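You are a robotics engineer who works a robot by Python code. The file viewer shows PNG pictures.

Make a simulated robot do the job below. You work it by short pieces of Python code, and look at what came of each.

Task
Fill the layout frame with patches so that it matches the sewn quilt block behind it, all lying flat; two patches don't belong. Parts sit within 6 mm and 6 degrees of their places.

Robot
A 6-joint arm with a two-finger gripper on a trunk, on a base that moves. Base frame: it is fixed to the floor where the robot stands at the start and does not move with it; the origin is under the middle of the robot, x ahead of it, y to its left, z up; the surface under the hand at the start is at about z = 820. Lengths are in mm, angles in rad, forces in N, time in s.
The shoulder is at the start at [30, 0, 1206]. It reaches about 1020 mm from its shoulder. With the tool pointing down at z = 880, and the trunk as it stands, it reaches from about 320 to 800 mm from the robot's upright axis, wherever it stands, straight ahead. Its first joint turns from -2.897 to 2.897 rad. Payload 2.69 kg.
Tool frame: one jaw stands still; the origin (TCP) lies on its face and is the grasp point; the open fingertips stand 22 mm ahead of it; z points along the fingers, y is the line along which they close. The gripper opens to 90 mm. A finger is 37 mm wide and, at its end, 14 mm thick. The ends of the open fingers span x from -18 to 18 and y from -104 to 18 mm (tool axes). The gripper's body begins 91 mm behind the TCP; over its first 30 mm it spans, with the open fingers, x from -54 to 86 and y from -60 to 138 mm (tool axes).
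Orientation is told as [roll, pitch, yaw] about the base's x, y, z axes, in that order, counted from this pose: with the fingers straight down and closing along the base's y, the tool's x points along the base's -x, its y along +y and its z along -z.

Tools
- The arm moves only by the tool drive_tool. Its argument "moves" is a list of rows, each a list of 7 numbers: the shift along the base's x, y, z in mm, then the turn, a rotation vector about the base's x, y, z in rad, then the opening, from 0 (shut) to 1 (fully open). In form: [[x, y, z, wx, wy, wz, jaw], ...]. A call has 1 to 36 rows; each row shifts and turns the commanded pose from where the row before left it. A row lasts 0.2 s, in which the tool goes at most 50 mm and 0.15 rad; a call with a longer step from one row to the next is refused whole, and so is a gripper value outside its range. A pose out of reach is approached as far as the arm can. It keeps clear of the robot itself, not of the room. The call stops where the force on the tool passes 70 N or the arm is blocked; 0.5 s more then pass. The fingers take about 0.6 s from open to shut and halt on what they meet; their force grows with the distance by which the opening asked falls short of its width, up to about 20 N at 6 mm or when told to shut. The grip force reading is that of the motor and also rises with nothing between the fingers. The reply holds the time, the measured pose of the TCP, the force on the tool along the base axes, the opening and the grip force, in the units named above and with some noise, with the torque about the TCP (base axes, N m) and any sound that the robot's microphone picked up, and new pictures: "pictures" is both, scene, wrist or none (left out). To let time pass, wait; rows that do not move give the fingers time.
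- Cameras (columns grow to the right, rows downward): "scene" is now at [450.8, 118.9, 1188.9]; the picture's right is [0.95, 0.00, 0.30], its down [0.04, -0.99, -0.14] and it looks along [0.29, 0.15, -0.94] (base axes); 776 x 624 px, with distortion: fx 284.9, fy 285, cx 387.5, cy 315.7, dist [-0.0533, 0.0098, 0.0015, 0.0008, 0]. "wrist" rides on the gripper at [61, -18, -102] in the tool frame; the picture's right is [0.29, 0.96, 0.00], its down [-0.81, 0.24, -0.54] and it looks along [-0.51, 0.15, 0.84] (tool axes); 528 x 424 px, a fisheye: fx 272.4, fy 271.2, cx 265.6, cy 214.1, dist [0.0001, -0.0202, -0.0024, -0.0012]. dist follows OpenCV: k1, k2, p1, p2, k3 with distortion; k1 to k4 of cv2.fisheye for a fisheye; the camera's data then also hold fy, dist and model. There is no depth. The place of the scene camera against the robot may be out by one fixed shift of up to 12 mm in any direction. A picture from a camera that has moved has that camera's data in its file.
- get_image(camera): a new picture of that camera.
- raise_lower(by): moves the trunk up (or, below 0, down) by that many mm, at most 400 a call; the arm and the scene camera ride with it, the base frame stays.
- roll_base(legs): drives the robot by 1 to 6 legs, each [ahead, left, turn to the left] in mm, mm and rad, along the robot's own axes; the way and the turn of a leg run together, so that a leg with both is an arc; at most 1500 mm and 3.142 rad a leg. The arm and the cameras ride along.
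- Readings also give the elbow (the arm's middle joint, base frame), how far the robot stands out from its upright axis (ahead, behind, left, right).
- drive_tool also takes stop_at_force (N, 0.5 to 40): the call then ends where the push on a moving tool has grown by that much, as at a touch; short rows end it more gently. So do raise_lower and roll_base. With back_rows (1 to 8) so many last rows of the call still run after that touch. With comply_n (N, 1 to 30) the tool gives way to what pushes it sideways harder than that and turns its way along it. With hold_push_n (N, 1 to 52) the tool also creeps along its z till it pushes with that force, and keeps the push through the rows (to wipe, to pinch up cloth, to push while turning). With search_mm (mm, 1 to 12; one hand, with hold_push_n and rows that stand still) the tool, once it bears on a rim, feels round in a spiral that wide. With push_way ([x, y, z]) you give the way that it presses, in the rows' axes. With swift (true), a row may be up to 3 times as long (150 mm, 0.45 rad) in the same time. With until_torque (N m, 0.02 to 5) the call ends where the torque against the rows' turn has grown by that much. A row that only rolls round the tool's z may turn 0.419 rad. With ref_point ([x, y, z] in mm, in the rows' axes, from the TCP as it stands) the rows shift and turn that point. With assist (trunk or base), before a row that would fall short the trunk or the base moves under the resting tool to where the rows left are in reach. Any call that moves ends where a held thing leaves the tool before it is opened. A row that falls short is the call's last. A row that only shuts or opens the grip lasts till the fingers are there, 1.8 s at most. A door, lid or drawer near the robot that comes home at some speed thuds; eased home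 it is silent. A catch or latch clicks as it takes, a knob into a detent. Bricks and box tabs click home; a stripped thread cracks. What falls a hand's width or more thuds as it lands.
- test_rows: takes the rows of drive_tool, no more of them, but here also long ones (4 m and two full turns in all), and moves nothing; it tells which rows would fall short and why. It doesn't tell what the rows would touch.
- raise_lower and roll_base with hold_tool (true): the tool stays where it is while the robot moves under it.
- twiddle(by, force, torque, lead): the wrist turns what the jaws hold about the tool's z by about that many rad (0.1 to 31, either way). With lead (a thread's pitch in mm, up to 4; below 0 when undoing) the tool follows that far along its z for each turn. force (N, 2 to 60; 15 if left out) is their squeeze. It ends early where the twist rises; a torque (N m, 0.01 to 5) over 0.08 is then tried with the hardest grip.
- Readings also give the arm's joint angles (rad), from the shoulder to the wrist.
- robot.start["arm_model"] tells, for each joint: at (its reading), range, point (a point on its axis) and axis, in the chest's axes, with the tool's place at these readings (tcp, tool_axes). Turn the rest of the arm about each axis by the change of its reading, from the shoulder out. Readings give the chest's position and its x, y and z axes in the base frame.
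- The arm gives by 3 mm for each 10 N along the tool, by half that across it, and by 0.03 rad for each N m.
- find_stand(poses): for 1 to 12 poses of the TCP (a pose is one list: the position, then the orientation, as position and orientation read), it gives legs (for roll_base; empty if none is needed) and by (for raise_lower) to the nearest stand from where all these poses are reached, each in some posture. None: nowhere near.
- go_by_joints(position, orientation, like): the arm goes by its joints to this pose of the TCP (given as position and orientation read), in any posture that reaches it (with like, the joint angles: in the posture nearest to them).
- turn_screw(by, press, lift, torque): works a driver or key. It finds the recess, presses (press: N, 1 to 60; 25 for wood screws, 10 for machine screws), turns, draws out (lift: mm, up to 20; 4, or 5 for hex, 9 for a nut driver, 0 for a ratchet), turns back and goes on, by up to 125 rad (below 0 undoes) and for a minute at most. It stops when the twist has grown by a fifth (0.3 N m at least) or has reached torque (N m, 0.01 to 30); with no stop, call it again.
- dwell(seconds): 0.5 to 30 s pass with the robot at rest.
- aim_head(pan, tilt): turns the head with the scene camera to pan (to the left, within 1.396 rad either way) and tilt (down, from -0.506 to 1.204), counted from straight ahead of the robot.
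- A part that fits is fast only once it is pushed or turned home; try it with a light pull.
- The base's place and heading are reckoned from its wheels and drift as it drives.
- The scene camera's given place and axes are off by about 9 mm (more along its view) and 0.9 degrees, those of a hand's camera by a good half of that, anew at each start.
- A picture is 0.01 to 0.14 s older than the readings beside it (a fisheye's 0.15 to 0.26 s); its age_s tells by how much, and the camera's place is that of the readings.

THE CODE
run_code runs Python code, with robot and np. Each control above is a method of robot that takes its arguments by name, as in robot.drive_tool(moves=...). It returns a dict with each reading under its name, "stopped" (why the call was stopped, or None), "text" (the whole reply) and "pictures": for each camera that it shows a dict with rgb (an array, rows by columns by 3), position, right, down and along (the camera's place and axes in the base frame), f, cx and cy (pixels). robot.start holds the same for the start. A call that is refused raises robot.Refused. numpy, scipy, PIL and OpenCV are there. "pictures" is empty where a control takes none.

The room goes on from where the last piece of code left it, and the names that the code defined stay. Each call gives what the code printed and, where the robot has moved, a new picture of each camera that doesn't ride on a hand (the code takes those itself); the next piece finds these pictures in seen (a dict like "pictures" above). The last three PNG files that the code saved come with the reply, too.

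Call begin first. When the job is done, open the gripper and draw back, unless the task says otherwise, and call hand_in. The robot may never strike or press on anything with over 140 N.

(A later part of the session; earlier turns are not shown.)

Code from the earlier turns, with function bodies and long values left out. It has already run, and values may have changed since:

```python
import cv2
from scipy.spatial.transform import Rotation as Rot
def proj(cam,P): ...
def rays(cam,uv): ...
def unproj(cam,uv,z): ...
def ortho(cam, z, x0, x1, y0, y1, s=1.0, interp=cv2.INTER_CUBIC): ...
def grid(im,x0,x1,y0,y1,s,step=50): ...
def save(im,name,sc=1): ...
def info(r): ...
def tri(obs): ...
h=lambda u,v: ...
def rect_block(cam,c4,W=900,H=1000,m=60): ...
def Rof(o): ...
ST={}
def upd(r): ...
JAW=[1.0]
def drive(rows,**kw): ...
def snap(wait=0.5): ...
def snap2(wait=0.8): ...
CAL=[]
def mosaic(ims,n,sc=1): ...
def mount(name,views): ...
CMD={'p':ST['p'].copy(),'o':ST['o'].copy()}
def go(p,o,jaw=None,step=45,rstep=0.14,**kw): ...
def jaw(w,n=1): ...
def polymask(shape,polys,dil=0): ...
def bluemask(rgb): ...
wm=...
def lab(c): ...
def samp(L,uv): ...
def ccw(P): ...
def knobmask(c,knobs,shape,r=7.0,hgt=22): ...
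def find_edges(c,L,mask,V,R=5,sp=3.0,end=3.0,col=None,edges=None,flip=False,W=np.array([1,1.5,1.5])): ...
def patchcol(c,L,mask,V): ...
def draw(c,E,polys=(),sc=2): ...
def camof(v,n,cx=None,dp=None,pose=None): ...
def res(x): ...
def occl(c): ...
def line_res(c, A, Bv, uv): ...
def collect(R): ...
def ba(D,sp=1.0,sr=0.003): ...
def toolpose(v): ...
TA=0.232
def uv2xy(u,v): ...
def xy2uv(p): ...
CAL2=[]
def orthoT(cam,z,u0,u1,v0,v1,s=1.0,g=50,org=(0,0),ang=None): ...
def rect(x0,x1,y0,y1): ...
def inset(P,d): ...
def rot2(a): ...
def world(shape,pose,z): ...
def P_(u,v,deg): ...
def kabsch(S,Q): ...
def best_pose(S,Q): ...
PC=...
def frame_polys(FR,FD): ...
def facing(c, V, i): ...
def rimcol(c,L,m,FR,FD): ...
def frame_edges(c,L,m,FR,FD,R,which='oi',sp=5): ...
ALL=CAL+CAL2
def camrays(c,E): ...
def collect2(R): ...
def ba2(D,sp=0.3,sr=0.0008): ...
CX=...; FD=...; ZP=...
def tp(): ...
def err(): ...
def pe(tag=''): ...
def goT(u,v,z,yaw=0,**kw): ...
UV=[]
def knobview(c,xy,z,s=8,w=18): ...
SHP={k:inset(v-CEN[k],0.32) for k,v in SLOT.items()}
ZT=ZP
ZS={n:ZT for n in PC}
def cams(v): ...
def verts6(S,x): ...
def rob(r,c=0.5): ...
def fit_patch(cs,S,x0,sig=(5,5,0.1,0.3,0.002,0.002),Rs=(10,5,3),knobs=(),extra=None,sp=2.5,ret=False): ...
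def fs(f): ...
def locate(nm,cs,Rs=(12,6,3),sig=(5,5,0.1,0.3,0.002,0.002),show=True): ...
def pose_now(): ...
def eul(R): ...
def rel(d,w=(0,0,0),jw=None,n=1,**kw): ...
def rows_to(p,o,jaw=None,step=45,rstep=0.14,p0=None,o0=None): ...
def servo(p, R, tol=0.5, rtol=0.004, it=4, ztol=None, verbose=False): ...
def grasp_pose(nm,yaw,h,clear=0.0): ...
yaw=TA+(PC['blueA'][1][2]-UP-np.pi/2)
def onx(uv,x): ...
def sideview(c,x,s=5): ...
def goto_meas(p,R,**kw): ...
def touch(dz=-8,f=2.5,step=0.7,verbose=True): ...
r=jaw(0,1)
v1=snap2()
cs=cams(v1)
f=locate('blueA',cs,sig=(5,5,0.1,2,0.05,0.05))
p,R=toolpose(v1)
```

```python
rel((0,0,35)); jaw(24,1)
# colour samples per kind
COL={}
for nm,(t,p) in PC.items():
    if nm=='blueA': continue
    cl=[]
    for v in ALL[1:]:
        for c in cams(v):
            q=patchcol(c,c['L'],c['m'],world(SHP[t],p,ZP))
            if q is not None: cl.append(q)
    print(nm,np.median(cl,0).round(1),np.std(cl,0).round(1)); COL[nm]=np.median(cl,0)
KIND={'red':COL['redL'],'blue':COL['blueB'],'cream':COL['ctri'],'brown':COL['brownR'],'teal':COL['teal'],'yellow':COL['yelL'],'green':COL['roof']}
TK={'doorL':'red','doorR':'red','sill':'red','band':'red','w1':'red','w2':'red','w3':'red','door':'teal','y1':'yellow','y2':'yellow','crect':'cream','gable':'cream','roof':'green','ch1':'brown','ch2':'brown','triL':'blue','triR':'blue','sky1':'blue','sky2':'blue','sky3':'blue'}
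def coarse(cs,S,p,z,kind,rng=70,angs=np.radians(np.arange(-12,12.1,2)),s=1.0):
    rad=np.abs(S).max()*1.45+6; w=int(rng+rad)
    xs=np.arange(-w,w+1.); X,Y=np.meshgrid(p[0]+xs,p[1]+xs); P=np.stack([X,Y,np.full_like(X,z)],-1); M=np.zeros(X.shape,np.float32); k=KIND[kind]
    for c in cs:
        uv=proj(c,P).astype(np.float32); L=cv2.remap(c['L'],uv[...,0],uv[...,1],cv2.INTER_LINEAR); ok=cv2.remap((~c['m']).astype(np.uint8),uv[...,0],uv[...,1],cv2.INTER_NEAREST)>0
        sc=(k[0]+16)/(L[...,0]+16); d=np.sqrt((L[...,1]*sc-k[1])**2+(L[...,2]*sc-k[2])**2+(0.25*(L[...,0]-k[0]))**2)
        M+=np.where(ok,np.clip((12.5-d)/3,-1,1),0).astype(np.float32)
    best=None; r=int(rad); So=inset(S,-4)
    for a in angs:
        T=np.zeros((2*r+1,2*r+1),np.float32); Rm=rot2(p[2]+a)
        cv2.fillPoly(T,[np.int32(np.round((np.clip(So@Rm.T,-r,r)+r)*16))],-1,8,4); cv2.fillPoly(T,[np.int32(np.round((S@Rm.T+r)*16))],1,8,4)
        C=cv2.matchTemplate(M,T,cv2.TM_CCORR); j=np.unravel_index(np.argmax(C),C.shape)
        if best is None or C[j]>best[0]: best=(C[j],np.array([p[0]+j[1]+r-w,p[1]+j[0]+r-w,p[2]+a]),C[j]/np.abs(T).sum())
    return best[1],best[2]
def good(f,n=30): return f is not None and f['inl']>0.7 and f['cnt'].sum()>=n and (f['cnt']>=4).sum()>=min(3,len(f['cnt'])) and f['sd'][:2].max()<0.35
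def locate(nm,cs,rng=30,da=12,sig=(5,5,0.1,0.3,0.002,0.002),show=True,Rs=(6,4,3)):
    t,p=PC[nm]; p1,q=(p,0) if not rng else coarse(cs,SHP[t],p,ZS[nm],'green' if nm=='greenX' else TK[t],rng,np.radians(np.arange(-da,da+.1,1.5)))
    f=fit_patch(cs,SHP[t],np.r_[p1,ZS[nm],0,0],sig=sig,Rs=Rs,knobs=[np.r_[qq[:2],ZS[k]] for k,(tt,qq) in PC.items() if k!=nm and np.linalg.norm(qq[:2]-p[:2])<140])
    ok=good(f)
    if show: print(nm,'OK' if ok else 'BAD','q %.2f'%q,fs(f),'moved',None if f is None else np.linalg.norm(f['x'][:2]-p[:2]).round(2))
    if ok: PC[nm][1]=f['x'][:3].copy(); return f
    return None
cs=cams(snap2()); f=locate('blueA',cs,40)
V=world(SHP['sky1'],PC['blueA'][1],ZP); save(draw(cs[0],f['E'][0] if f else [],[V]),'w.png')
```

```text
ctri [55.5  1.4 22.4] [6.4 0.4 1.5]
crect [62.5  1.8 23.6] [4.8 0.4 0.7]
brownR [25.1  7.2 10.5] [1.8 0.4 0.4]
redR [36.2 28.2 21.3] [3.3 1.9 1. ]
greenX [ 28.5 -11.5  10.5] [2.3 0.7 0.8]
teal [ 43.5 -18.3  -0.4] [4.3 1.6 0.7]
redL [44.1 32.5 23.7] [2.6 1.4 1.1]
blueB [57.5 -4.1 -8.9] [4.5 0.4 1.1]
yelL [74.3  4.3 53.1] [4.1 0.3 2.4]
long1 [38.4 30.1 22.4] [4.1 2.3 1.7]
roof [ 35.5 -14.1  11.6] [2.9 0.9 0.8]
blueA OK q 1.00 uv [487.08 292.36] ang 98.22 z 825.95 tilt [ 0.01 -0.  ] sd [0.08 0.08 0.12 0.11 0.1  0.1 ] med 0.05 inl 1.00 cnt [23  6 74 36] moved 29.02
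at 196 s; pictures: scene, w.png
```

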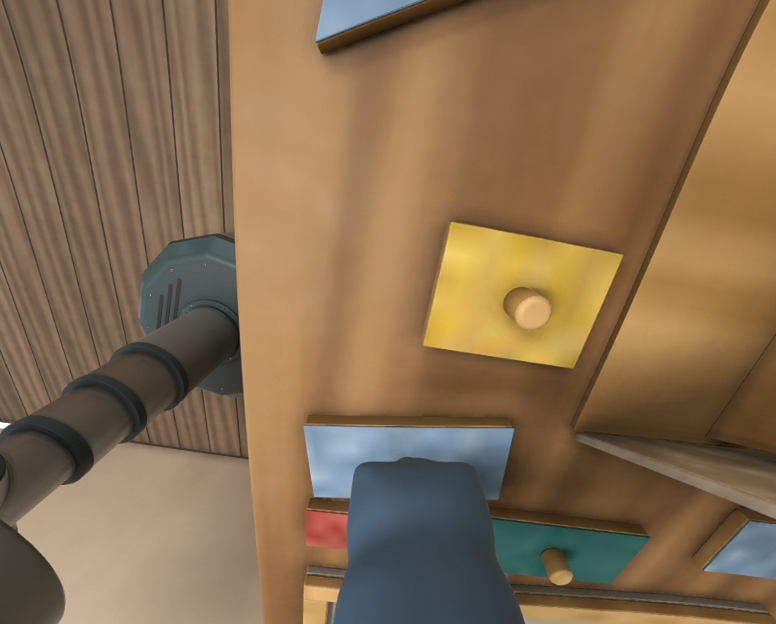

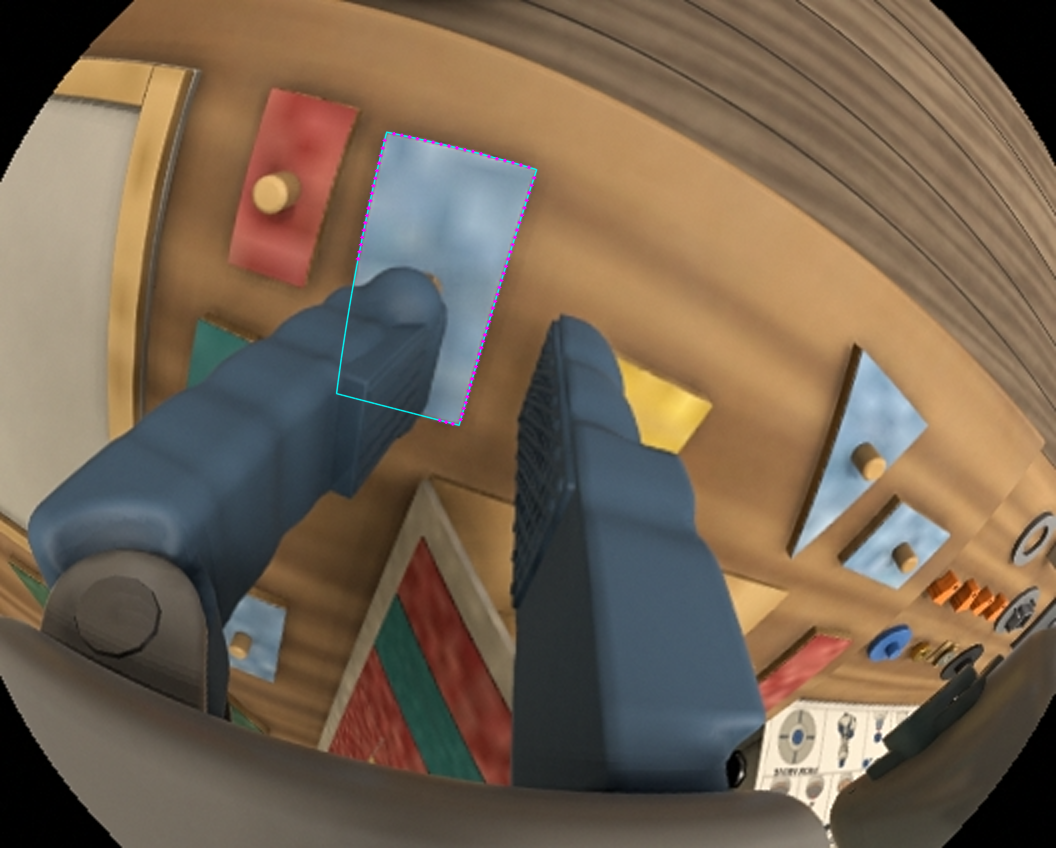

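```python
p,R=grasp_pose('blueA',yaw,20,2.5); goto_meas(p,R); servo(p,R,1.0,0.008,it=2)
cs=cams(snap2()); f=locate('blueA',cs,15); assert f
p,R=grasp_pose('blueA',yaw,3,1.5); r=goto_meas(p,R,n=2,stop_at_force=4); assert not r['stopped']; print(servo(p,R,0.7,0.008,it=2))
touch(-6)
r=jaw(0,1); info(r); v1=snap2(); info(ST['r'])
cs=cams(v1); f=locate('blueA',cs,10,sig=(5,5,0.1,2,0.05,0.05))
p,R=toolpose(v1); print(R.T@(np.r_[f['x'][:2],f['x'][3]]-p))
save(v1['wrist']['rgb'][60:300,130:400],'w.png',3)
```

```text
blueA OK q 1.03 uv [487.2  292.48] ang 98.40 z 825.91 tilt [-0.03  0.  ] sd [0.07 0.08 0.14 0.08 0.1  0.09] med 0.15 inl 1.00 cnt [20 29 49 36] moved 0.17
(array([ 0.31498157,  0.44051784, -0.41454069]), array([-0.00448507, -0.00100754,  0.00573263]))
touch True [486.17 299.13] 849.96 [0.23, -0.51, 1.39]
stopped None; time 203.8; position [404.2, 403.0, 849.9]; orientation [0.004, 0.001, 0.371]; ft_force [-0.9, -0.8, 1.4]; grip_width 0.0; grasp_force 15.3; 
stopped None; time 204.7; position [404.2, 403.0, 849.9]; orientation [0.004, 0.001, 0.371]; ft_force [-0.6, 0.4, 0.2]; grip_width 0.0; grasp_force 15.4; 
blueA OK q 0.78 uv [487.01 292.85] ang 98.49 z 825.88 tilt [-0.27 -0.15] sd [0.08 0.09 0.15 0.07 0.18 0.14] med 0.13 inl 1.00 cnt [21 21 32 36] moved 0.42
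[-0.40878559 -6.5423788  24.10043349]
at 205 s; pictures: scene, w.png
```

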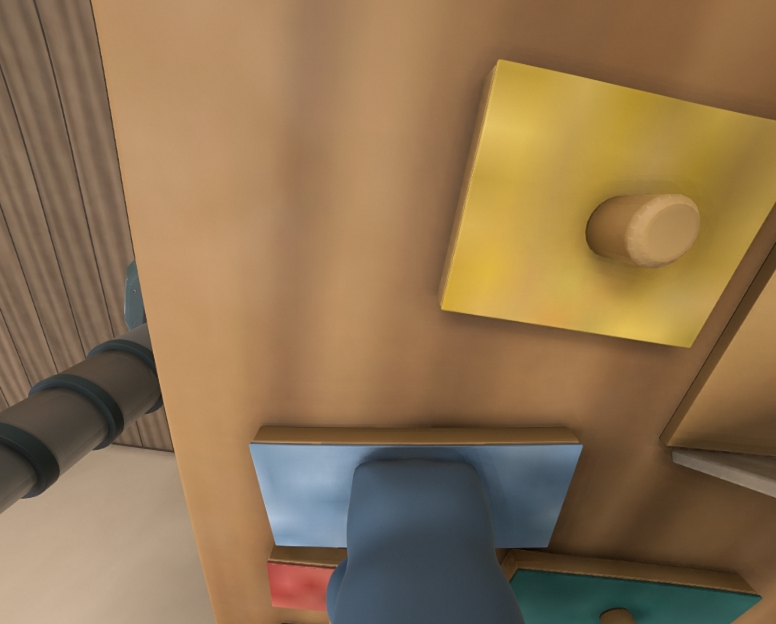

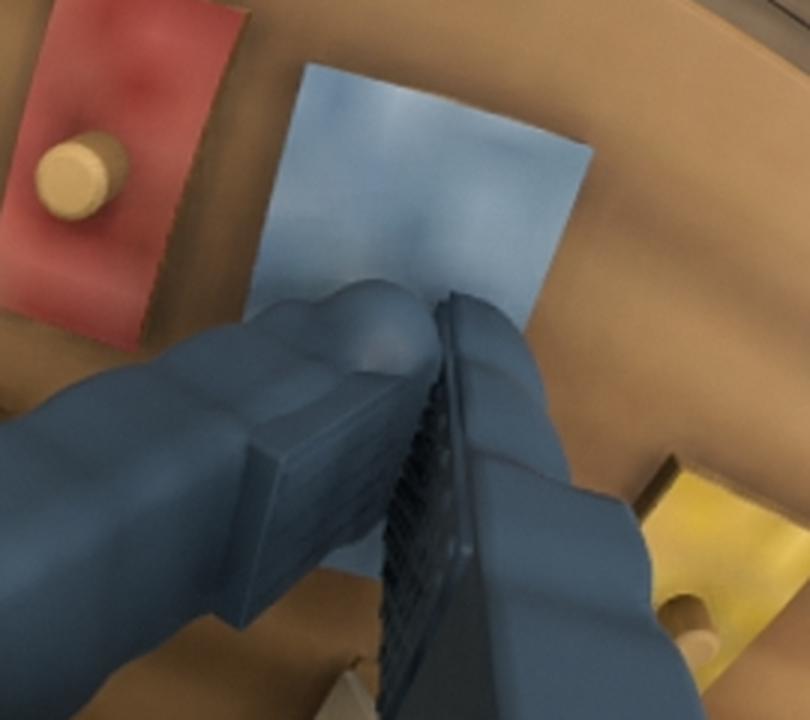

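```python
rel((0,0,8)); v=snap2(); info(ST['r']); cs=cams(v); f=locate('blueA',cs,10,sig=(5,5,0.1,8,0.05,0.05))
save(v['wrist']['rgb'][60:300,130:400],'w.png',3)
```

```text
stopped None; time 206.0; position [404.5, 404.4, 858.3]; orientation [0.004, 0.001, 0.371]; ft_force [-0.1, 0.2, -0.4]; grip_width 0.0; grasp_force 16.0; 
blueA OK q 0.81 uv [487.04 292.82] ang 98.52 z 825.88 tilt [-0.24 -0.06] sd [0.09 0.09 0.15 0.08 0.2  0.16] med 0.15 inl 1.00 cnt [21 18 36 36] moved 0.05
at 206 s; pictures: scene, w.png
```

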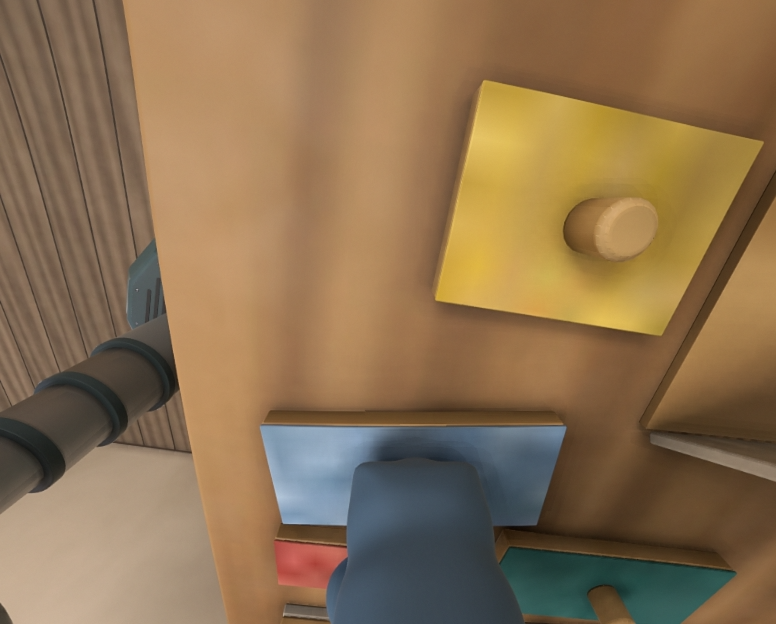

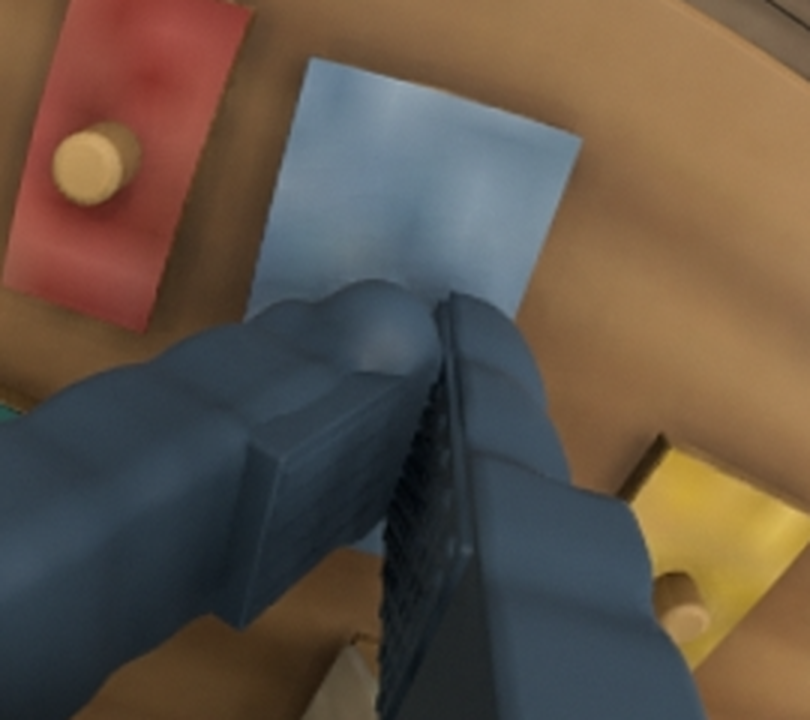

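```python
rel((0,0,40)); jaw(14,1)
go(np.r_[uv2xy(600,0),900],(0,0,TA))
TT=[]
for ph in (0.2,0.3,0.4,0.55):
    for w in (0,14,24):
        jaw(w,1); go(np.r_[uv2xy(600,0),857],(ph,0,TA)); p,st=touch(-20,2.5,1.0,False); q,Q=tp()
        TT.append((ph,w,np.arcsin(Q[2,1]),p[2]-823.2)); print(np.round(TT[-1],3),bool(st),ST['r'].get('mean force'))
        go(np.r_[uv2xy(600,0),858],(ph,0,TA))
go(np.r_[uv2xy(600,0),890],(0.3,0,TA))
```

```text
[ 0.2    0.     0.199 23.374] True [0.06, -1.01, 0.84]
[ 0.2   14.     0.198 23.422] True [-0.51, -0.73, 1.48]
[ 0.2   24.     0.196 24.249] True [0.95, -0.08, 1.26]
[ 0.3    0.     0.306 22.771] True [-0.62, 0.82, 1.56]
[ 0.3   14.     0.297 22.887] True [-0.35, -0.48, 1.44]
[ 0.3   24.     0.304 26.797] True [-0.81, 0.52, 2.25]
[ 0.4    0.     0.396 22.158] True [-0.23, 0.0, 1.11]
[ 0.4   14.     0.403 23.996] True [-0.39, -0.23, 1.43]
[ 0.4   24.     0.402 29.454] True [0.19, -0.07, 1.6]
[ 0.55   0.     0.548 20.602] True [-0.37, 0.55, 1.19]
[ 0.55  14.     0.545 27.51 ] True [0.37, -0.87, 1.25]
[ 0.55  24.     0.553 34.001] True [-0.16, 0.28, 0.59]
at 273 s; pictures: scene
```

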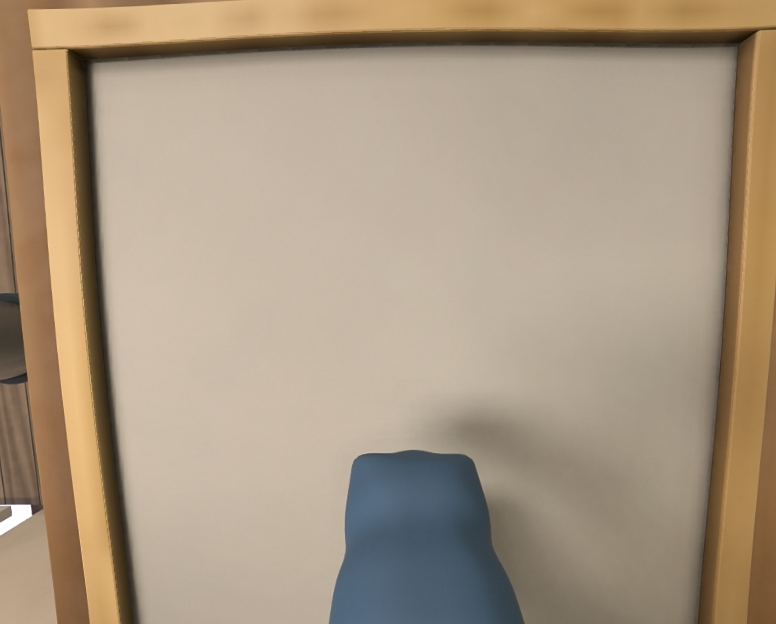

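```python
ZOFF=1.95; ZF=ZT+5.0; PH=0.25; OPEN=19
def grasp_pose(nm,yaw,h,clear=0.0,ph=None,pitch=0.0):
    ph=PH if ph is None else ph
    R=Rof((ph,pitch,yaw)); yh=np.array([-np.sin(yaw),np.cos(yaw),0])
    tip=np.r_[PC[nm][1][:2],ZS[nm]+ZOFF+h]+yh*(6+12*np.tan(ph)+clear)
    return tip-22*R[:,2],R
wm[19]=(wm[26]*(7/14)+wm[12][:len(wm[26])]*(7/14)) if len(wm[26])==len(wm[12]) else wm[26]
jaw(OPEN,1)
p,R=grasp_pose('blueA',yaw,35,2); go(np.r_[p[:2],900],(PH,0,yaw)); go(p,(PH,0,yaw))
cs=cams(snap2()); f=locate('blueA',cs,15); assert f
p,R=grasp_pose('blueA',yaw,16,2.0); goto_meas(p,R); print(servo(p,R,0.8,0.008,it=2))
p,R=grasp_pose('blueA',yaw,2.5,1.3); r=goto_meas(p,R,n=2,stop_at_force=4); assert not r['stopped']; print(servo(p,R,0.7,0.008,it=2))
touch(-5); v0=snap2()
r=jaw(0,1); info(r); v1=snap2(); info(ST['r'])
cs=cams(v1); f=locate('blueA',cs,10,sig=(5,5,0.1,2,0.1,0.1))
save(mosaic([v0['wrist']['rgb'][60:300,130:400],v1['wrist']['rgb'][60:300,130:400]],2),'w.png',3)
```

```text
blueA OK q 1.10 uv [486.88 293.43] ang 98.46 z 825.62 tilt [-0.04 -0.05] sd [0.07 0.06 0.11 0.11 0.11 0.1 ] med 0.15 inl 0.97 cnt [22 22 58 36] moved 0.64
(array([ 0.19931901,  0.1872906 , -0.23070071]), array([-0.00097735,  0.00044666,  0.00055167]))
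(array([-0.51950116, -0.22037825, -0.11268538]), array([ 0.0012634 , -0.0014508 ,  0.00060999]))
touch True [486.62 299.17] 849.38 [-0.13, -0.41, 1.83]
stopped None; time 290.3; position [404.7, 402.3, 849.8]; orientation [0.254, 0.001, 0.378]; ft_force [0.9, 0.9, 0.3]; grip_width 10.9; grasp_force 20.1; 
stopped None; time 291.1; position [404.6, 402.2, 849.8]; orientation [0.254, 0.001, 0.378]; ft_force [0.3, -0.3, 1.2]; grip_width 10.9; grasp_force 20.1; 
blueA OK q 0.82 uv [486.19 295.84] ang 97.83 z 827.83 tilt [-5.01 -2.12] sd [0.07 0.06 0.11 0.07 0.21 0.15] med 0.08 inl 1.00 cnt [22 30 35 36] moved 2.51
at 291 s; pictures: scene, w.png
```

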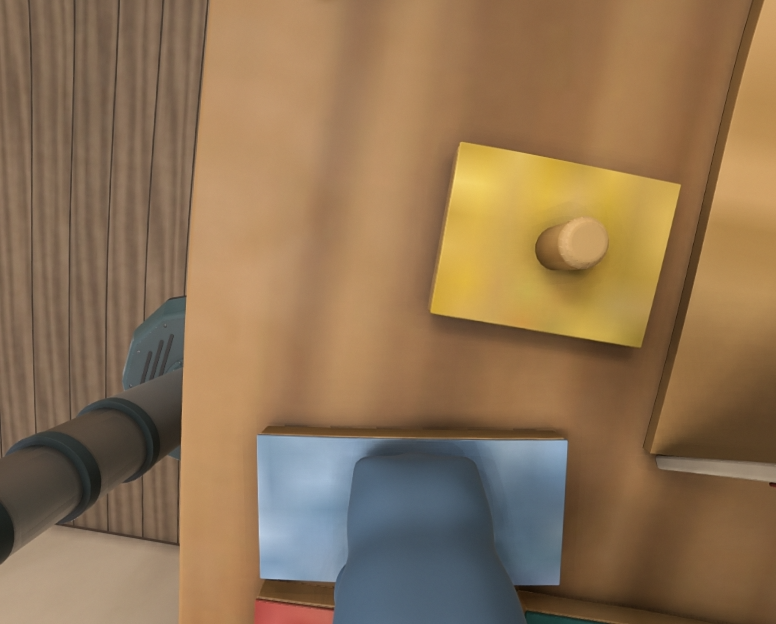

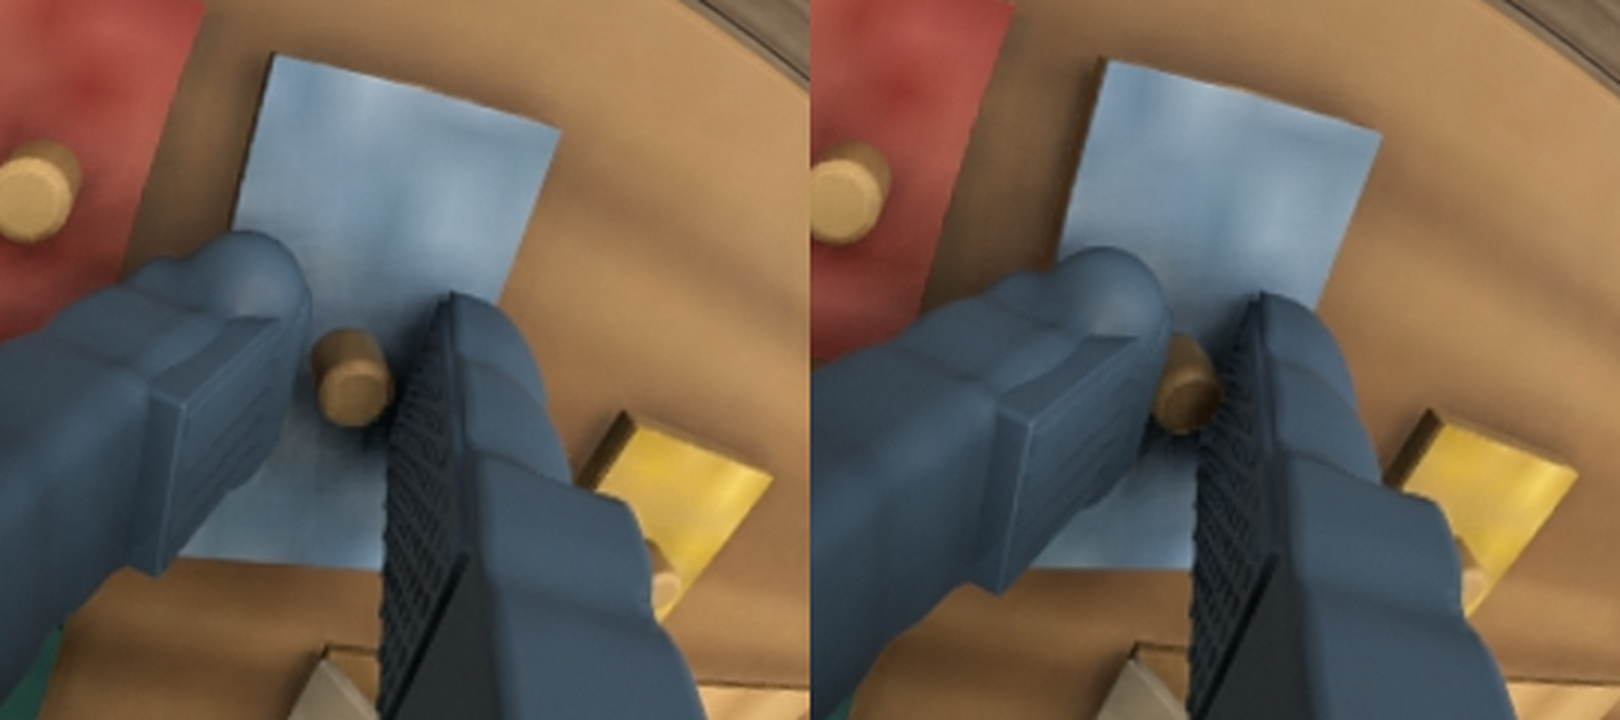

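```python
def T_of(x): return np.array([x[0],x[1],x[3]]),Rot.from_rotvec([x[4],x[5],0]).as_matrix()@Rot.from_rotvec([0,0,x[2]]).as_matrix()
def x_of(t,Rm,th0=None):
    n=Rm[:,2]; ax=np.cross([0,0,1],n); s=np.linalg.norm(ax); w=ax/max(s,1e-12)*np.arctan2(s,n[2]); Z=Rot.from_rotvec(-w).as_matrix()@Rm; th=np.arctan2(Z[1,0],Z[0,0])
    if th0 is not None: th+=2*np.pi*np.round((th0-th)/2/np.pi)
    return np.array([t[0],t[1],th,t[2],w[0],w[1]])
HELD={}
def set_held(nm,x,pose):
    p,R=pose; t,Rm=T_of(x); HELD.update(nm=nm,t=R.T@(t-p),R=R.T@Rm)
def held_x(pose):
    p,R=pose; return x_of(p+R@HELD['t'],R@HELD['R'])
def hs(): 
    n=HELD['R'][:,2]; return 'in hand t %s lean y %.2f x %.2f deg'%(HELD['t'].round(2),np.degrees(np.arctan2(n[1],-n[2])),np.degrees(np.arctan2(n[0],-n[2])))
def meas_held(v=None,sig=(3,3,0.06,3,0.1,0.1),Rs=(8,5,3),show=True):
    v=snap2() if v is None else v; cs=cams(v); pose=toolpose(v); x0=held_x(pose); t=PC[HELD['nm']][0]
    f=fit_patch(cs,SHP[t],x0,sig=sig,Rs=Rs); ok=good(f)
    if ok: set_held(HELD['nm'],f['x'],pose)
    if show: print('held','OK' if ok else 'BAD',fs(f),'|',hs(),'w',v['wrist']['jaw'])
    return (f if ok else None),cs
set_held('blueA',f['x'],toolpose(v1)); print(hs())
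r=rel((0,0,10),n=2); info(r); f,cs=meas_held()
upd(robot.dwell(seconds=5)); f,cs=meas_held()
save(draw(cs[0],f['E'][0],[verts6(SHP['sky1'],f['x'])]),'w.png')
```

```text
in hand t [ 0.53 -8.72 20.78] lean y 20.17 x 0.30 deg
stopped None; time 292.0; position [404.6, 402.2, 859.5]; orientation [0.254, 0.003, 0.378]; ft_force [0.5, -0.1, 0.1]; grip_width 10.9; grasp_force 20.3; 
held OK uv [486.57 295.49] ang 97.82 z 836.78 tilt [-5.29 -2.24] sd [0.07 0.06 0.11 0.08 0.22 0.15] med 0.10 inl 1.00 cnt [21 30 35 36] | in hand t [ 0.56 -8.68 20.8 ] lean y 20.43 x 0.34 deg w 10.9
held OK uv [486.57 295.48] ang 97.82 z 836.77 tilt [-5.35 -2.23] sd [0.07 0.06 0.11 0.08 0.22 0.15] med 0.09 inl 1.00 cnt [21 30 34 36] | in hand t [ 0.56 -8.69 20.81] lean y 20.48 x 0.31 deg w 10.4
at 299 s; pictures: scene, w.png
```

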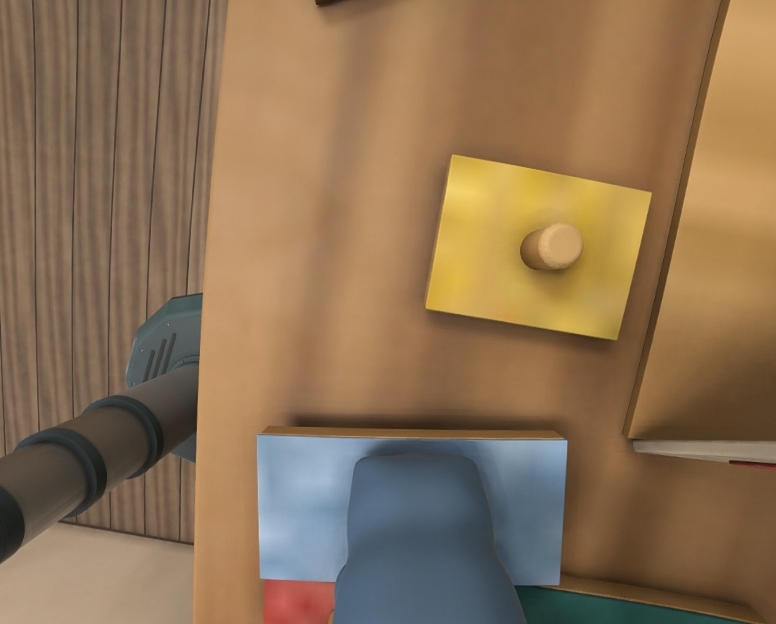

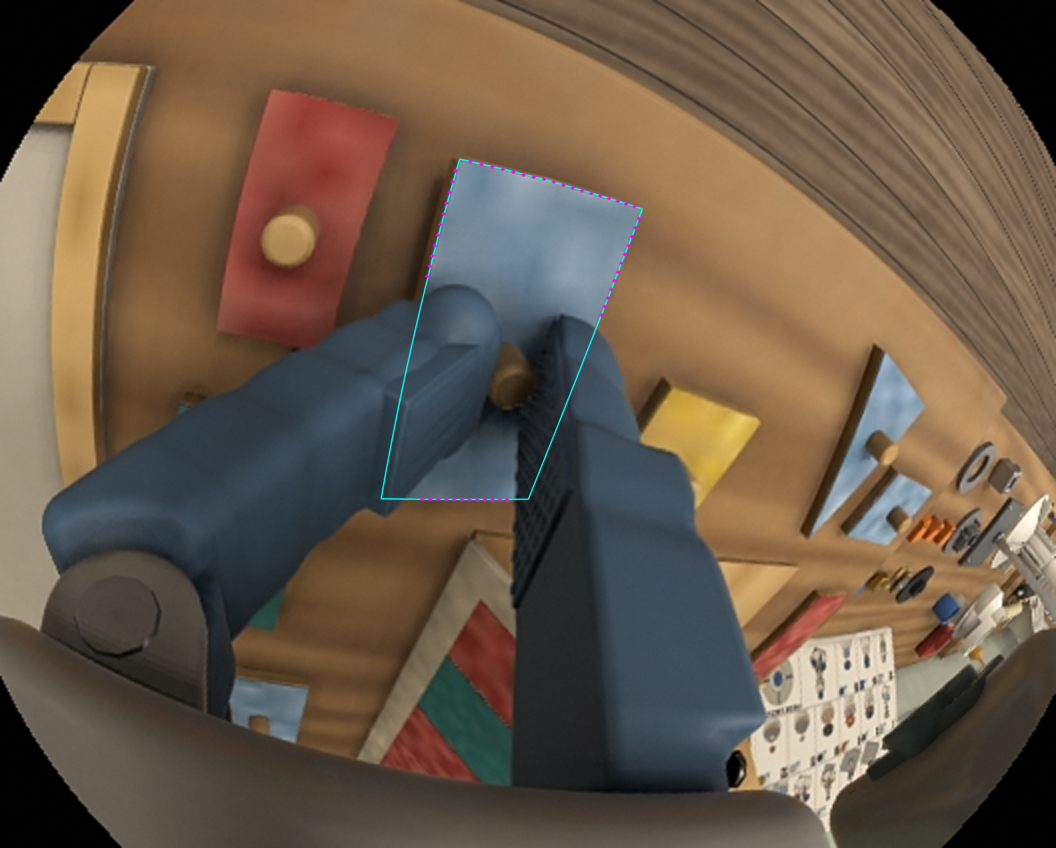

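```python
def heldmask(c,x=None,grow=2.5):
    x=held_x((c['tp'],c['tR'])) if x is None else x
    S=inset(SHP[PC[HELD['nm']][0]],-grow); V=verts6(S,x); Rm=T_of(x)[1]; V2=V-8*Rm[:,2]; m=np.zeros(c['rgb'].shape[:2],np.uint8)
    polys=[V,V2]+[np.array([V[i],V[(i+1)%len(V)],V2[(i+1)%len(V)],V2[i]]) for i in range(len(V))]
    for Q in polys:
        pts=np.concatenate([np.linspace(Q[i],Q[(i+1)%len(Q)],12) for i in range(len(Q))]); u=proj(c,pts); u=u[u[:,0]>-9000]
        if len(u)>2: cv2.fillPoly(m,[np.int32(np.round(u))],1)
    return m>0
rel((0,0,50),n=2)
CAL3=[]
for u,v,z,ph,yw in [(520,200,905,.35,0.14),(540,110,890,.35,np.pi/2),(690,100,890,.35,np.pi/2),(690,-130,890,.35,np.pi/2),(560,-170,890,.35,np.pi/2),(600,-240,900,.35,0),(600,-200,900,.35,-np.pi/2),(520,100,890,.35,-np.pi/2),(680,100,900,.35,-0.8)]:
    r=go(np.r_[uv2xy(u,v),z],(ph,0,TA+yw)); vv=snap2(); f,cs=meas_held(vv)
    for c in cs: vv[c['name']]['hm']=heldmask(c)
    CAL3.append(vv)
    if r['stopped']: break
save(mosaic([v['wrist']['rgb'] for v in CAL3],3,1),'w.png')
```

```text
held OK uv [521.04 197.02] ang 97.56 z 884.24 tilt [-0.37 -0.57] sd [0.08 0.06 0.11 0.08 0.22 0.15] med 0.17 inl 0.99 cnt [22 29 35 35] | in hand t [ 0.62 -8.5  20.99] lean y 20.72 x 0.41 deg w 10.4
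held OK uv [542.8  108.11] ang 179.34 z 867.46 tilt [ 0.56 -0.21] sd [0.07 0.09 0.12 0.09 0.15 0.24] med 0.23 inl 0.95 cnt [14 30 38 36] | in hand t [ 0.35 -8.59 21.09] lean y 20.88 x 0.26 deg w 10.4
held OK uv [692.08  97.93] ang 179.30 z 866.20 tilt [ 0.51 -0.27] sd [0.07 0.09 0.12 0.09 0.15 0.24] med 0.21 inl 0.96 cnt [15 30 36 36] | in hand t [ 0.33 -8.62 21.15] lean y 20.93 x 0.19 deg w 10.4
held OK uv [ 693.48 -133.45] ang 179.67 z 867.06 tilt [ 0.26 -0.18] sd [0.08 0.08 0.13 0.09 0.15 0.27] med 0.19 inl 0.93 cnt [ 9 29 28 36] | in hand t [ 0.41 -8.6  21.11] lean y 20.87 x 0.15 deg w 10.4
held OK uv [ 562.01 -171.84] ang 179.64 z 868.58 tilt [ 0.29 -0.19] sd [0.07 0.07 0.12 0.09 0.14 0.26] med 0.14 inl 0.90 cnt [ 7 29 30 36] | in hand t [ 0.43 -8.55 21.13] lean y 20.87 x 0.15 deg w 10.4
held OK uv [ 601.04 -240.98] ang 89.86 z 877.13 tilt [ 0.06 -0.78] sd [0.07 0.07 0.11 0.08 0.26 0.14] med 0.15 inl 0.95 cnt [12 29 33 36] | in hand t [ 0.55 -8.49 21.06] lean y 20.78 x 0.33 deg w 10.4
held OK uv [ 601.   -200.35] ang -0.24 z 877.85 tilt [-0.45 -0.11] sd [0.1  0.08 0.16 0.09 0.17 0.25] med 0.13 inl 0.96 cnt [19 26 23 36] | in hand t [ 0.51 -8.74 21.03] lean y 20.25 x 0.28 deg w 10.4
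held OK uv [549.3  -10.43] ang 0.31 z 871.70 tilt [1.14 0.45] sd [0.1  0.08 0.16 0.09 0.16 0.25] med 0.15 inl 0.99 cnt [19 27 25 36] | in hand t [ 0.47 -8.81 21.1 ] lean y 20.18 x -0.05 deg w 10.4
held OK uv [709.17  -9.62] ang 44.16 z 881.22 tilt [-0.07  1.13] sd [0.07 0.09 0.13 0.09 0.23 0.19] med 0.22 inl 1.00 cnt [19 30 29 36] | in hand t [ 0.6  -8.67 21.16] lean y 20.65 x 0.12 deg w 10.4
at 327 s; pictures: scene, w.png
```

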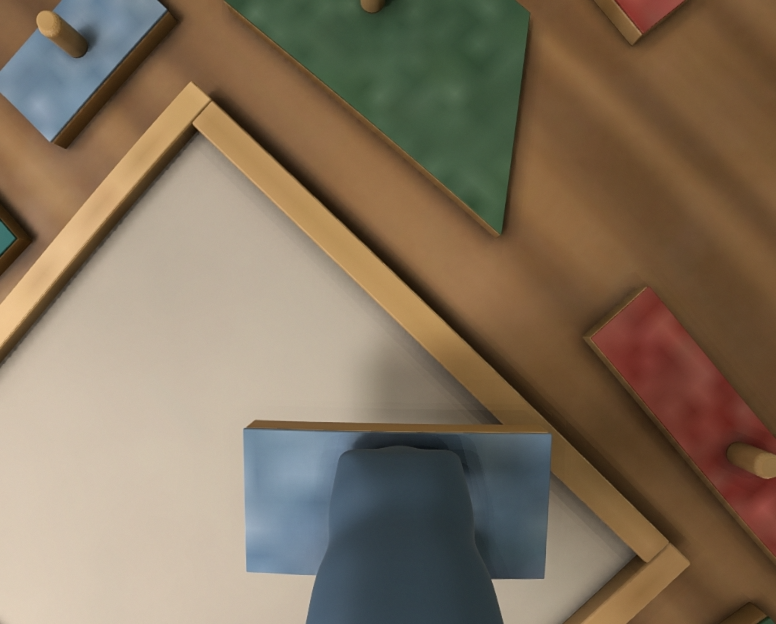

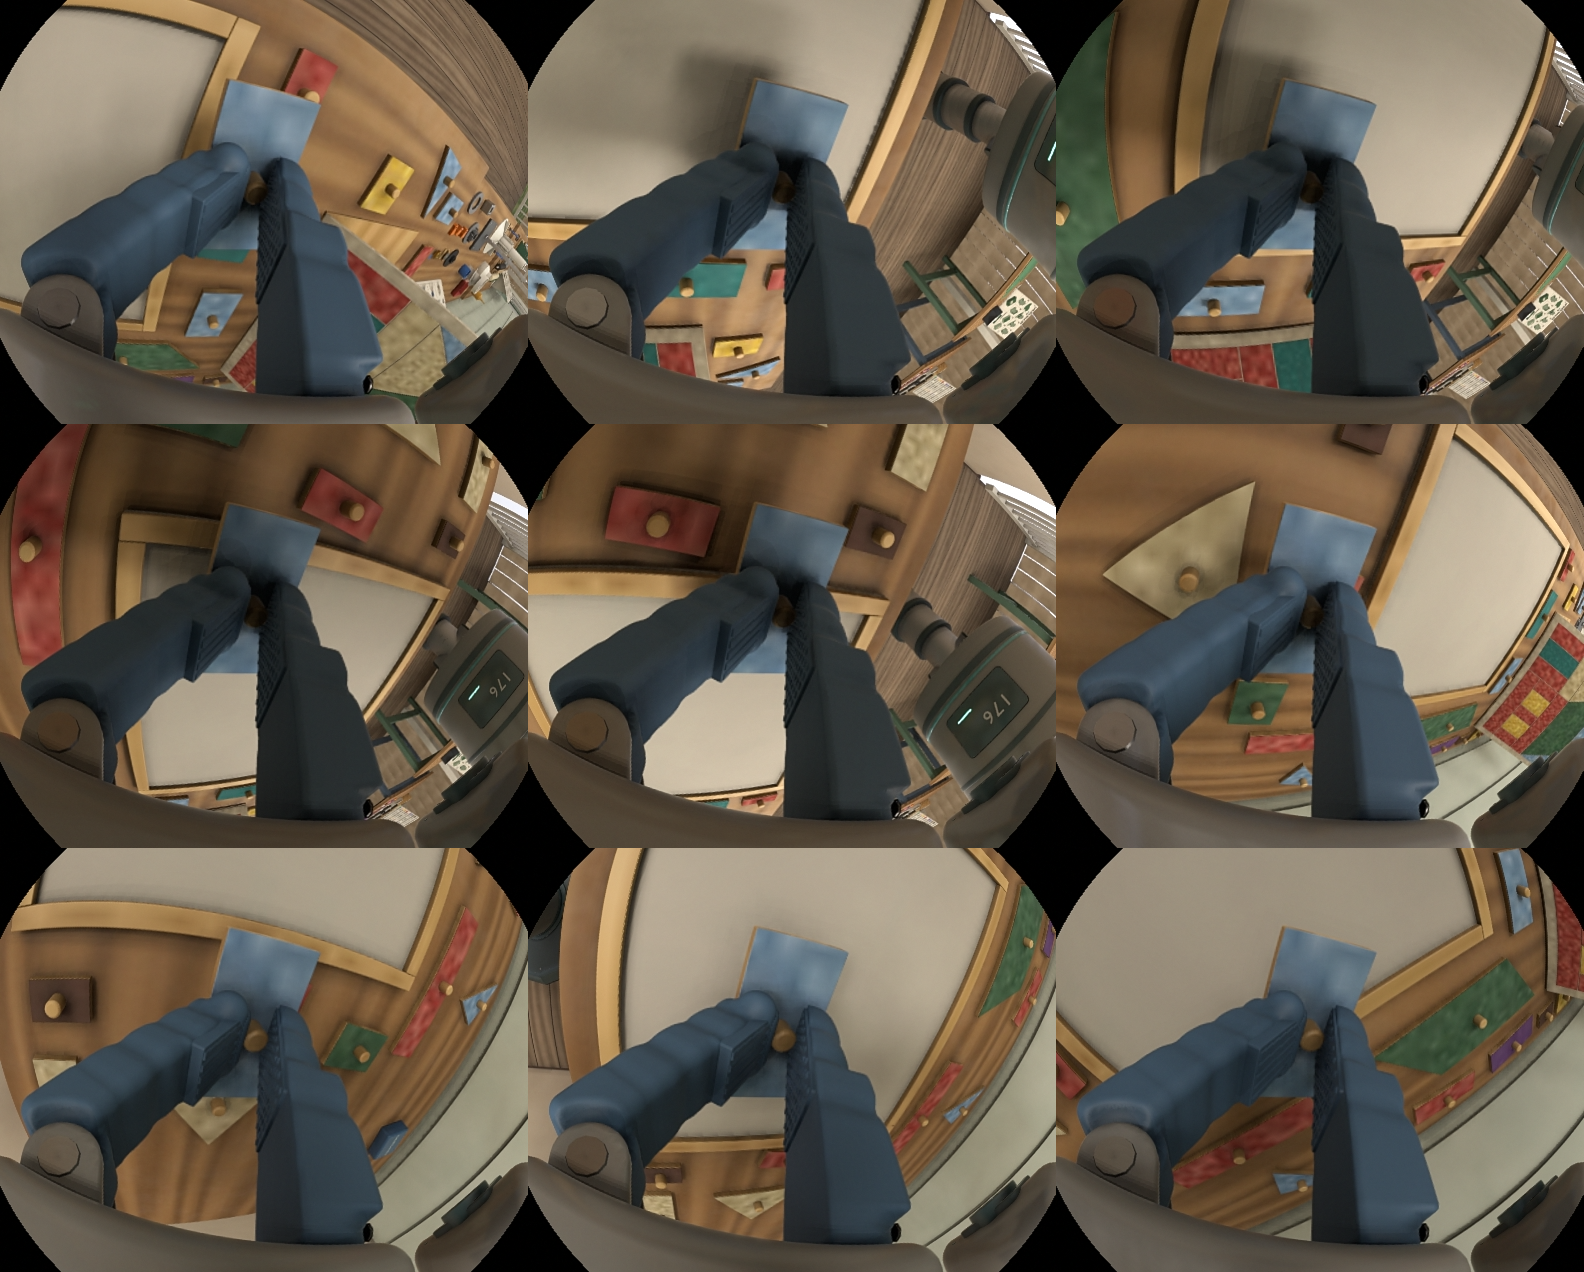

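```python
print([v['scene']['q'] for v in CAL3[-3:]])
def resync():
    y=CMD['o'][2]; CMD['p']=ST['p'].copy(); CMD['o']=ST['o'].copy(); CMD['o'][2]+=2*np.pi*np.round((y-CMD['o'][2])/2/np.pi)
resync()
class Short(Exception): pass
def go(p,o,jaw=None,step=45,rstep=0.14,check=True,**kw):
    if np.isscalar(o): o=(0,0,o)
    rows=rows_to(p,o,jaw,step,rstep)
    if check:
        for i in range(1):
            t=robot.test_rows(moves=rows[:36])['text']
            if 'every row is in reach' not in t: raise Short(t)
    r=drive(rows,**kw); CMD['o']=np.array(o,float)
    if r['stopped']: resync(); return r
    CMD['p']=np.array(p,float)
    if np.linalg.norm(ST['p']-CMD['p'])>7 or Rot.from_matrix(Rof(ST['o'])@Rof(CMD['o']).T).magnitude()>0.04:
        print(r['text']); resync(); raise Short('fell short')
    return r
CX['wrist'][2]-=1.9; CX['scene'][2]-=1.9; ZP+=1.9; FD['z']+=1.9; FD['zf']+=1.9
_occl=occl
def occl(c):
    m=_occl(c)
    return m|c['hm'] if 'hm' in c else m
PCall=PC; PC={k:[v[0],v[1].copy()] for k,v in PCall.items() if k!='blueA'}; pn=list(PC)
INS1={k:inset(SHP[k],1)-SHP[k] for k in SHP}
ALL=CAL+CAL2+CAL3; DP=np.zeros((len(ALL),6))
for R in (5,3):
    D=collect2(R); f,(cx,z,P,fr,fd,ins,dp)=ba2(D,0.15,0.0004); CX={k:v.copy() for k,v in cx.items()}; ZP=z; DP=dp.copy(); FR=fr.copy(); FD=fd
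    for n,p in zip(pn,P): PC[n][1]=p.copy()
    N=sum(len(d[2]) for d in D); print(R,N,np.median(np.abs(f.fun[:N])))
PC['blueA']=PCall['blueA']
print(CX,ZP,'extra inset',ins); print(FR,xy2uv(FR),FR[2]+np.pi/2,{k:round(float(v),2) for k,v in FD.items()}); print(np.c_[DP[:,:3],DP[:,3:]*1000].round(2)[-12:])
for v in CAL3:
    for n in v: v[n].pop('hm0',None)
    vv={n:{k:x for k,x in v[n].items() if k!='hm'} for n in v}; meas_held(vv)
```

```text
[[0.143, 0.838, 0.0, 1.864, 0.874, 0.162, 0.347], [-0.209, 0.757, 0.0, 2.14, 2.868, 0.112, -1.323], [-0.133, 0.983, 0.0, 1.482, 0.572, 0.531, 0.22]]
5 10436 0.11616879414729543
3 10408 0.11561053431415358
{'wrist': array([-0.14653926, -0.00720329, -4.74502407,  0.00086188, -0.00434147, -0.00413237]), 'scene': array([ 3.1656516 , 10.25071554,  4.92800604,  0.01297167,  0.01085874,  0.00065862, -1.89123413, -4.69634593, -4.0242649 ])} 827.4936826801987 extra inset -0.0004885456857540954
[585.03817272 148.80487328  -1.32569907] [603.57798945  10.30361617] 0.24509725528065762 {'ow': 176.23, 'oh': 160.17, 'iw': 160.61, 'ih': 144.48, 'z': 831.28, 'fw': 161.39, 'fh': 145.3, 'zf': 824.9}
[[ 0.    0.   -0.02 -0.05  0.06  0.21]
 [-0.    0.04  0.07  0.03  0.05  0.05]
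 [ 0.13 -0.08 -0.03 -0.13 -0.24  0.03]
 [-0.03 -0.    0.06  0.03 -0.07  0.02]
 [-0.03 -0.02 -0.03  0.02  0.01  0.09]
 [ 0.   -0.   -0.06 -0.14 -0.08  0.04]
 [-0.04 -0.07 -0.01  0.07 -0.03  0.01]
 [ 0.    0.   -0.04  0.04  0.02  0.04]
 [ 0.01 -0.02  0.02  0.02  0.02 -0.01]
 [ 0.02  0.05 -0.02  0.24 -0.12 -0.26]
 [-0.01 -0.    0.02  0.02  0.01  0.05]
 [-0.07 -0.07  0.03 -0.05  0.13 -0.11]]
held OK uv [521.28 195.94] ang 97.32 z 885.95 tilt [-0.21 -0.14] sd [0.08 0.06 0.11 0.08 0.22 0.15] med 0.15 inl 0.98 cnt [22 29 35 33] | in hand t [ 0.53 -8.94 19.01] lean y 20.41 x 0.05 deg w 10.4
held OK uv [543.92 108.17] ang 179.09 z 869.17 tilt [0.19 0.01] sd [0.06 0.07 0.11 0.08 0.13 0.22] med 0.07 inl 0.99 cnt [20 29 38 35] | in hand t [ 0.28 -9.04 19.1 ] lean y 20.59 x -0.08 deg w 10.4
held OK uv [693.18  97.99] ang 179.07 z 867.92 tilt [ 0.16 -0.02] sd [0.06 0.07 0.11 0.08 0.13 0.23] med 0.09 inl 0.99 cnt [20 29 36 35] | in hand t [ 0.27 -9.05 19.15] lean y 20.61 x -0.11 deg w 10.4
held OK uv [ 694.56 -133.41] ang 179.47 z 868.73 tilt [-0.02  0.12] sd [0.07 0.07 0.11 0.09 0.15 0.27] med 0.12 inl 1.00 cnt [17 29 28 36] | in hand t [ 0.36 -9.02 19.17] lean y 20.51 x -0.07 deg w 10.4
held OK uv [ 563.12 -171.8 ] ang 179.47 z 870.24 tilt [0.01 0.19] sd [0.07 0.07 0.11 0.09 0.14 0.27] med 0.14 inl 1.00 cnt [18 29 31 36] | in hand t [ 0.39 -9.01 19.19] lean y 20.44 x -0.05 deg w 10.4
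held OK uv [ 601.08 -242.11] ang 89.66 z 878.81 tilt [ 0.34 -0.43] sd [0.07 0.06 0.1  0.08 0.25 0.14] med 0.11 inl 1.00 cnt [18 29 33 36] | in hand t [ 0.5  -8.95 19.09] lean y 20.42 x 0.04 deg w 10.4
held OK uv [ 600.04 -200.37] ang -0.46 z 879.52 tilt [-0.2  -0.09] sd [0.08 0.08 0.14 0.09 0.17 0.27] med 0.18 inl 0.94 cnt [19 26 20 36] | in hand t [ 0.49 -9.06 19.12] lean y 20.21 x 0.01 deg w 10.4
held OK uv [548.32 -10.54] ang 0.13 z 873.39 tilt [1.4  0.36] sd [0.09 0.08 0.14 0.09 0.17 0.26] med 0.11 inl 0.98 cnt [19 26 24 36] | in hand t [ 0.41 -9.15 19.17] lean y 20.03 x -0.30 deg w 10.4
held OK uv [708.49 -10.45] ang 43.95 z 882.90 tilt [0.31 1.22] sd [0.06 0.08 0.11 0.08 0.22 0.17] med 0.11 inl 1.00 cnt [19 29 30 36] | in hand t [ 0.52 -9.09 19.22] lean y 20.38 x -0.17 deg w 10.4
at 327 s; pictures: none, as the robot has not moved
```

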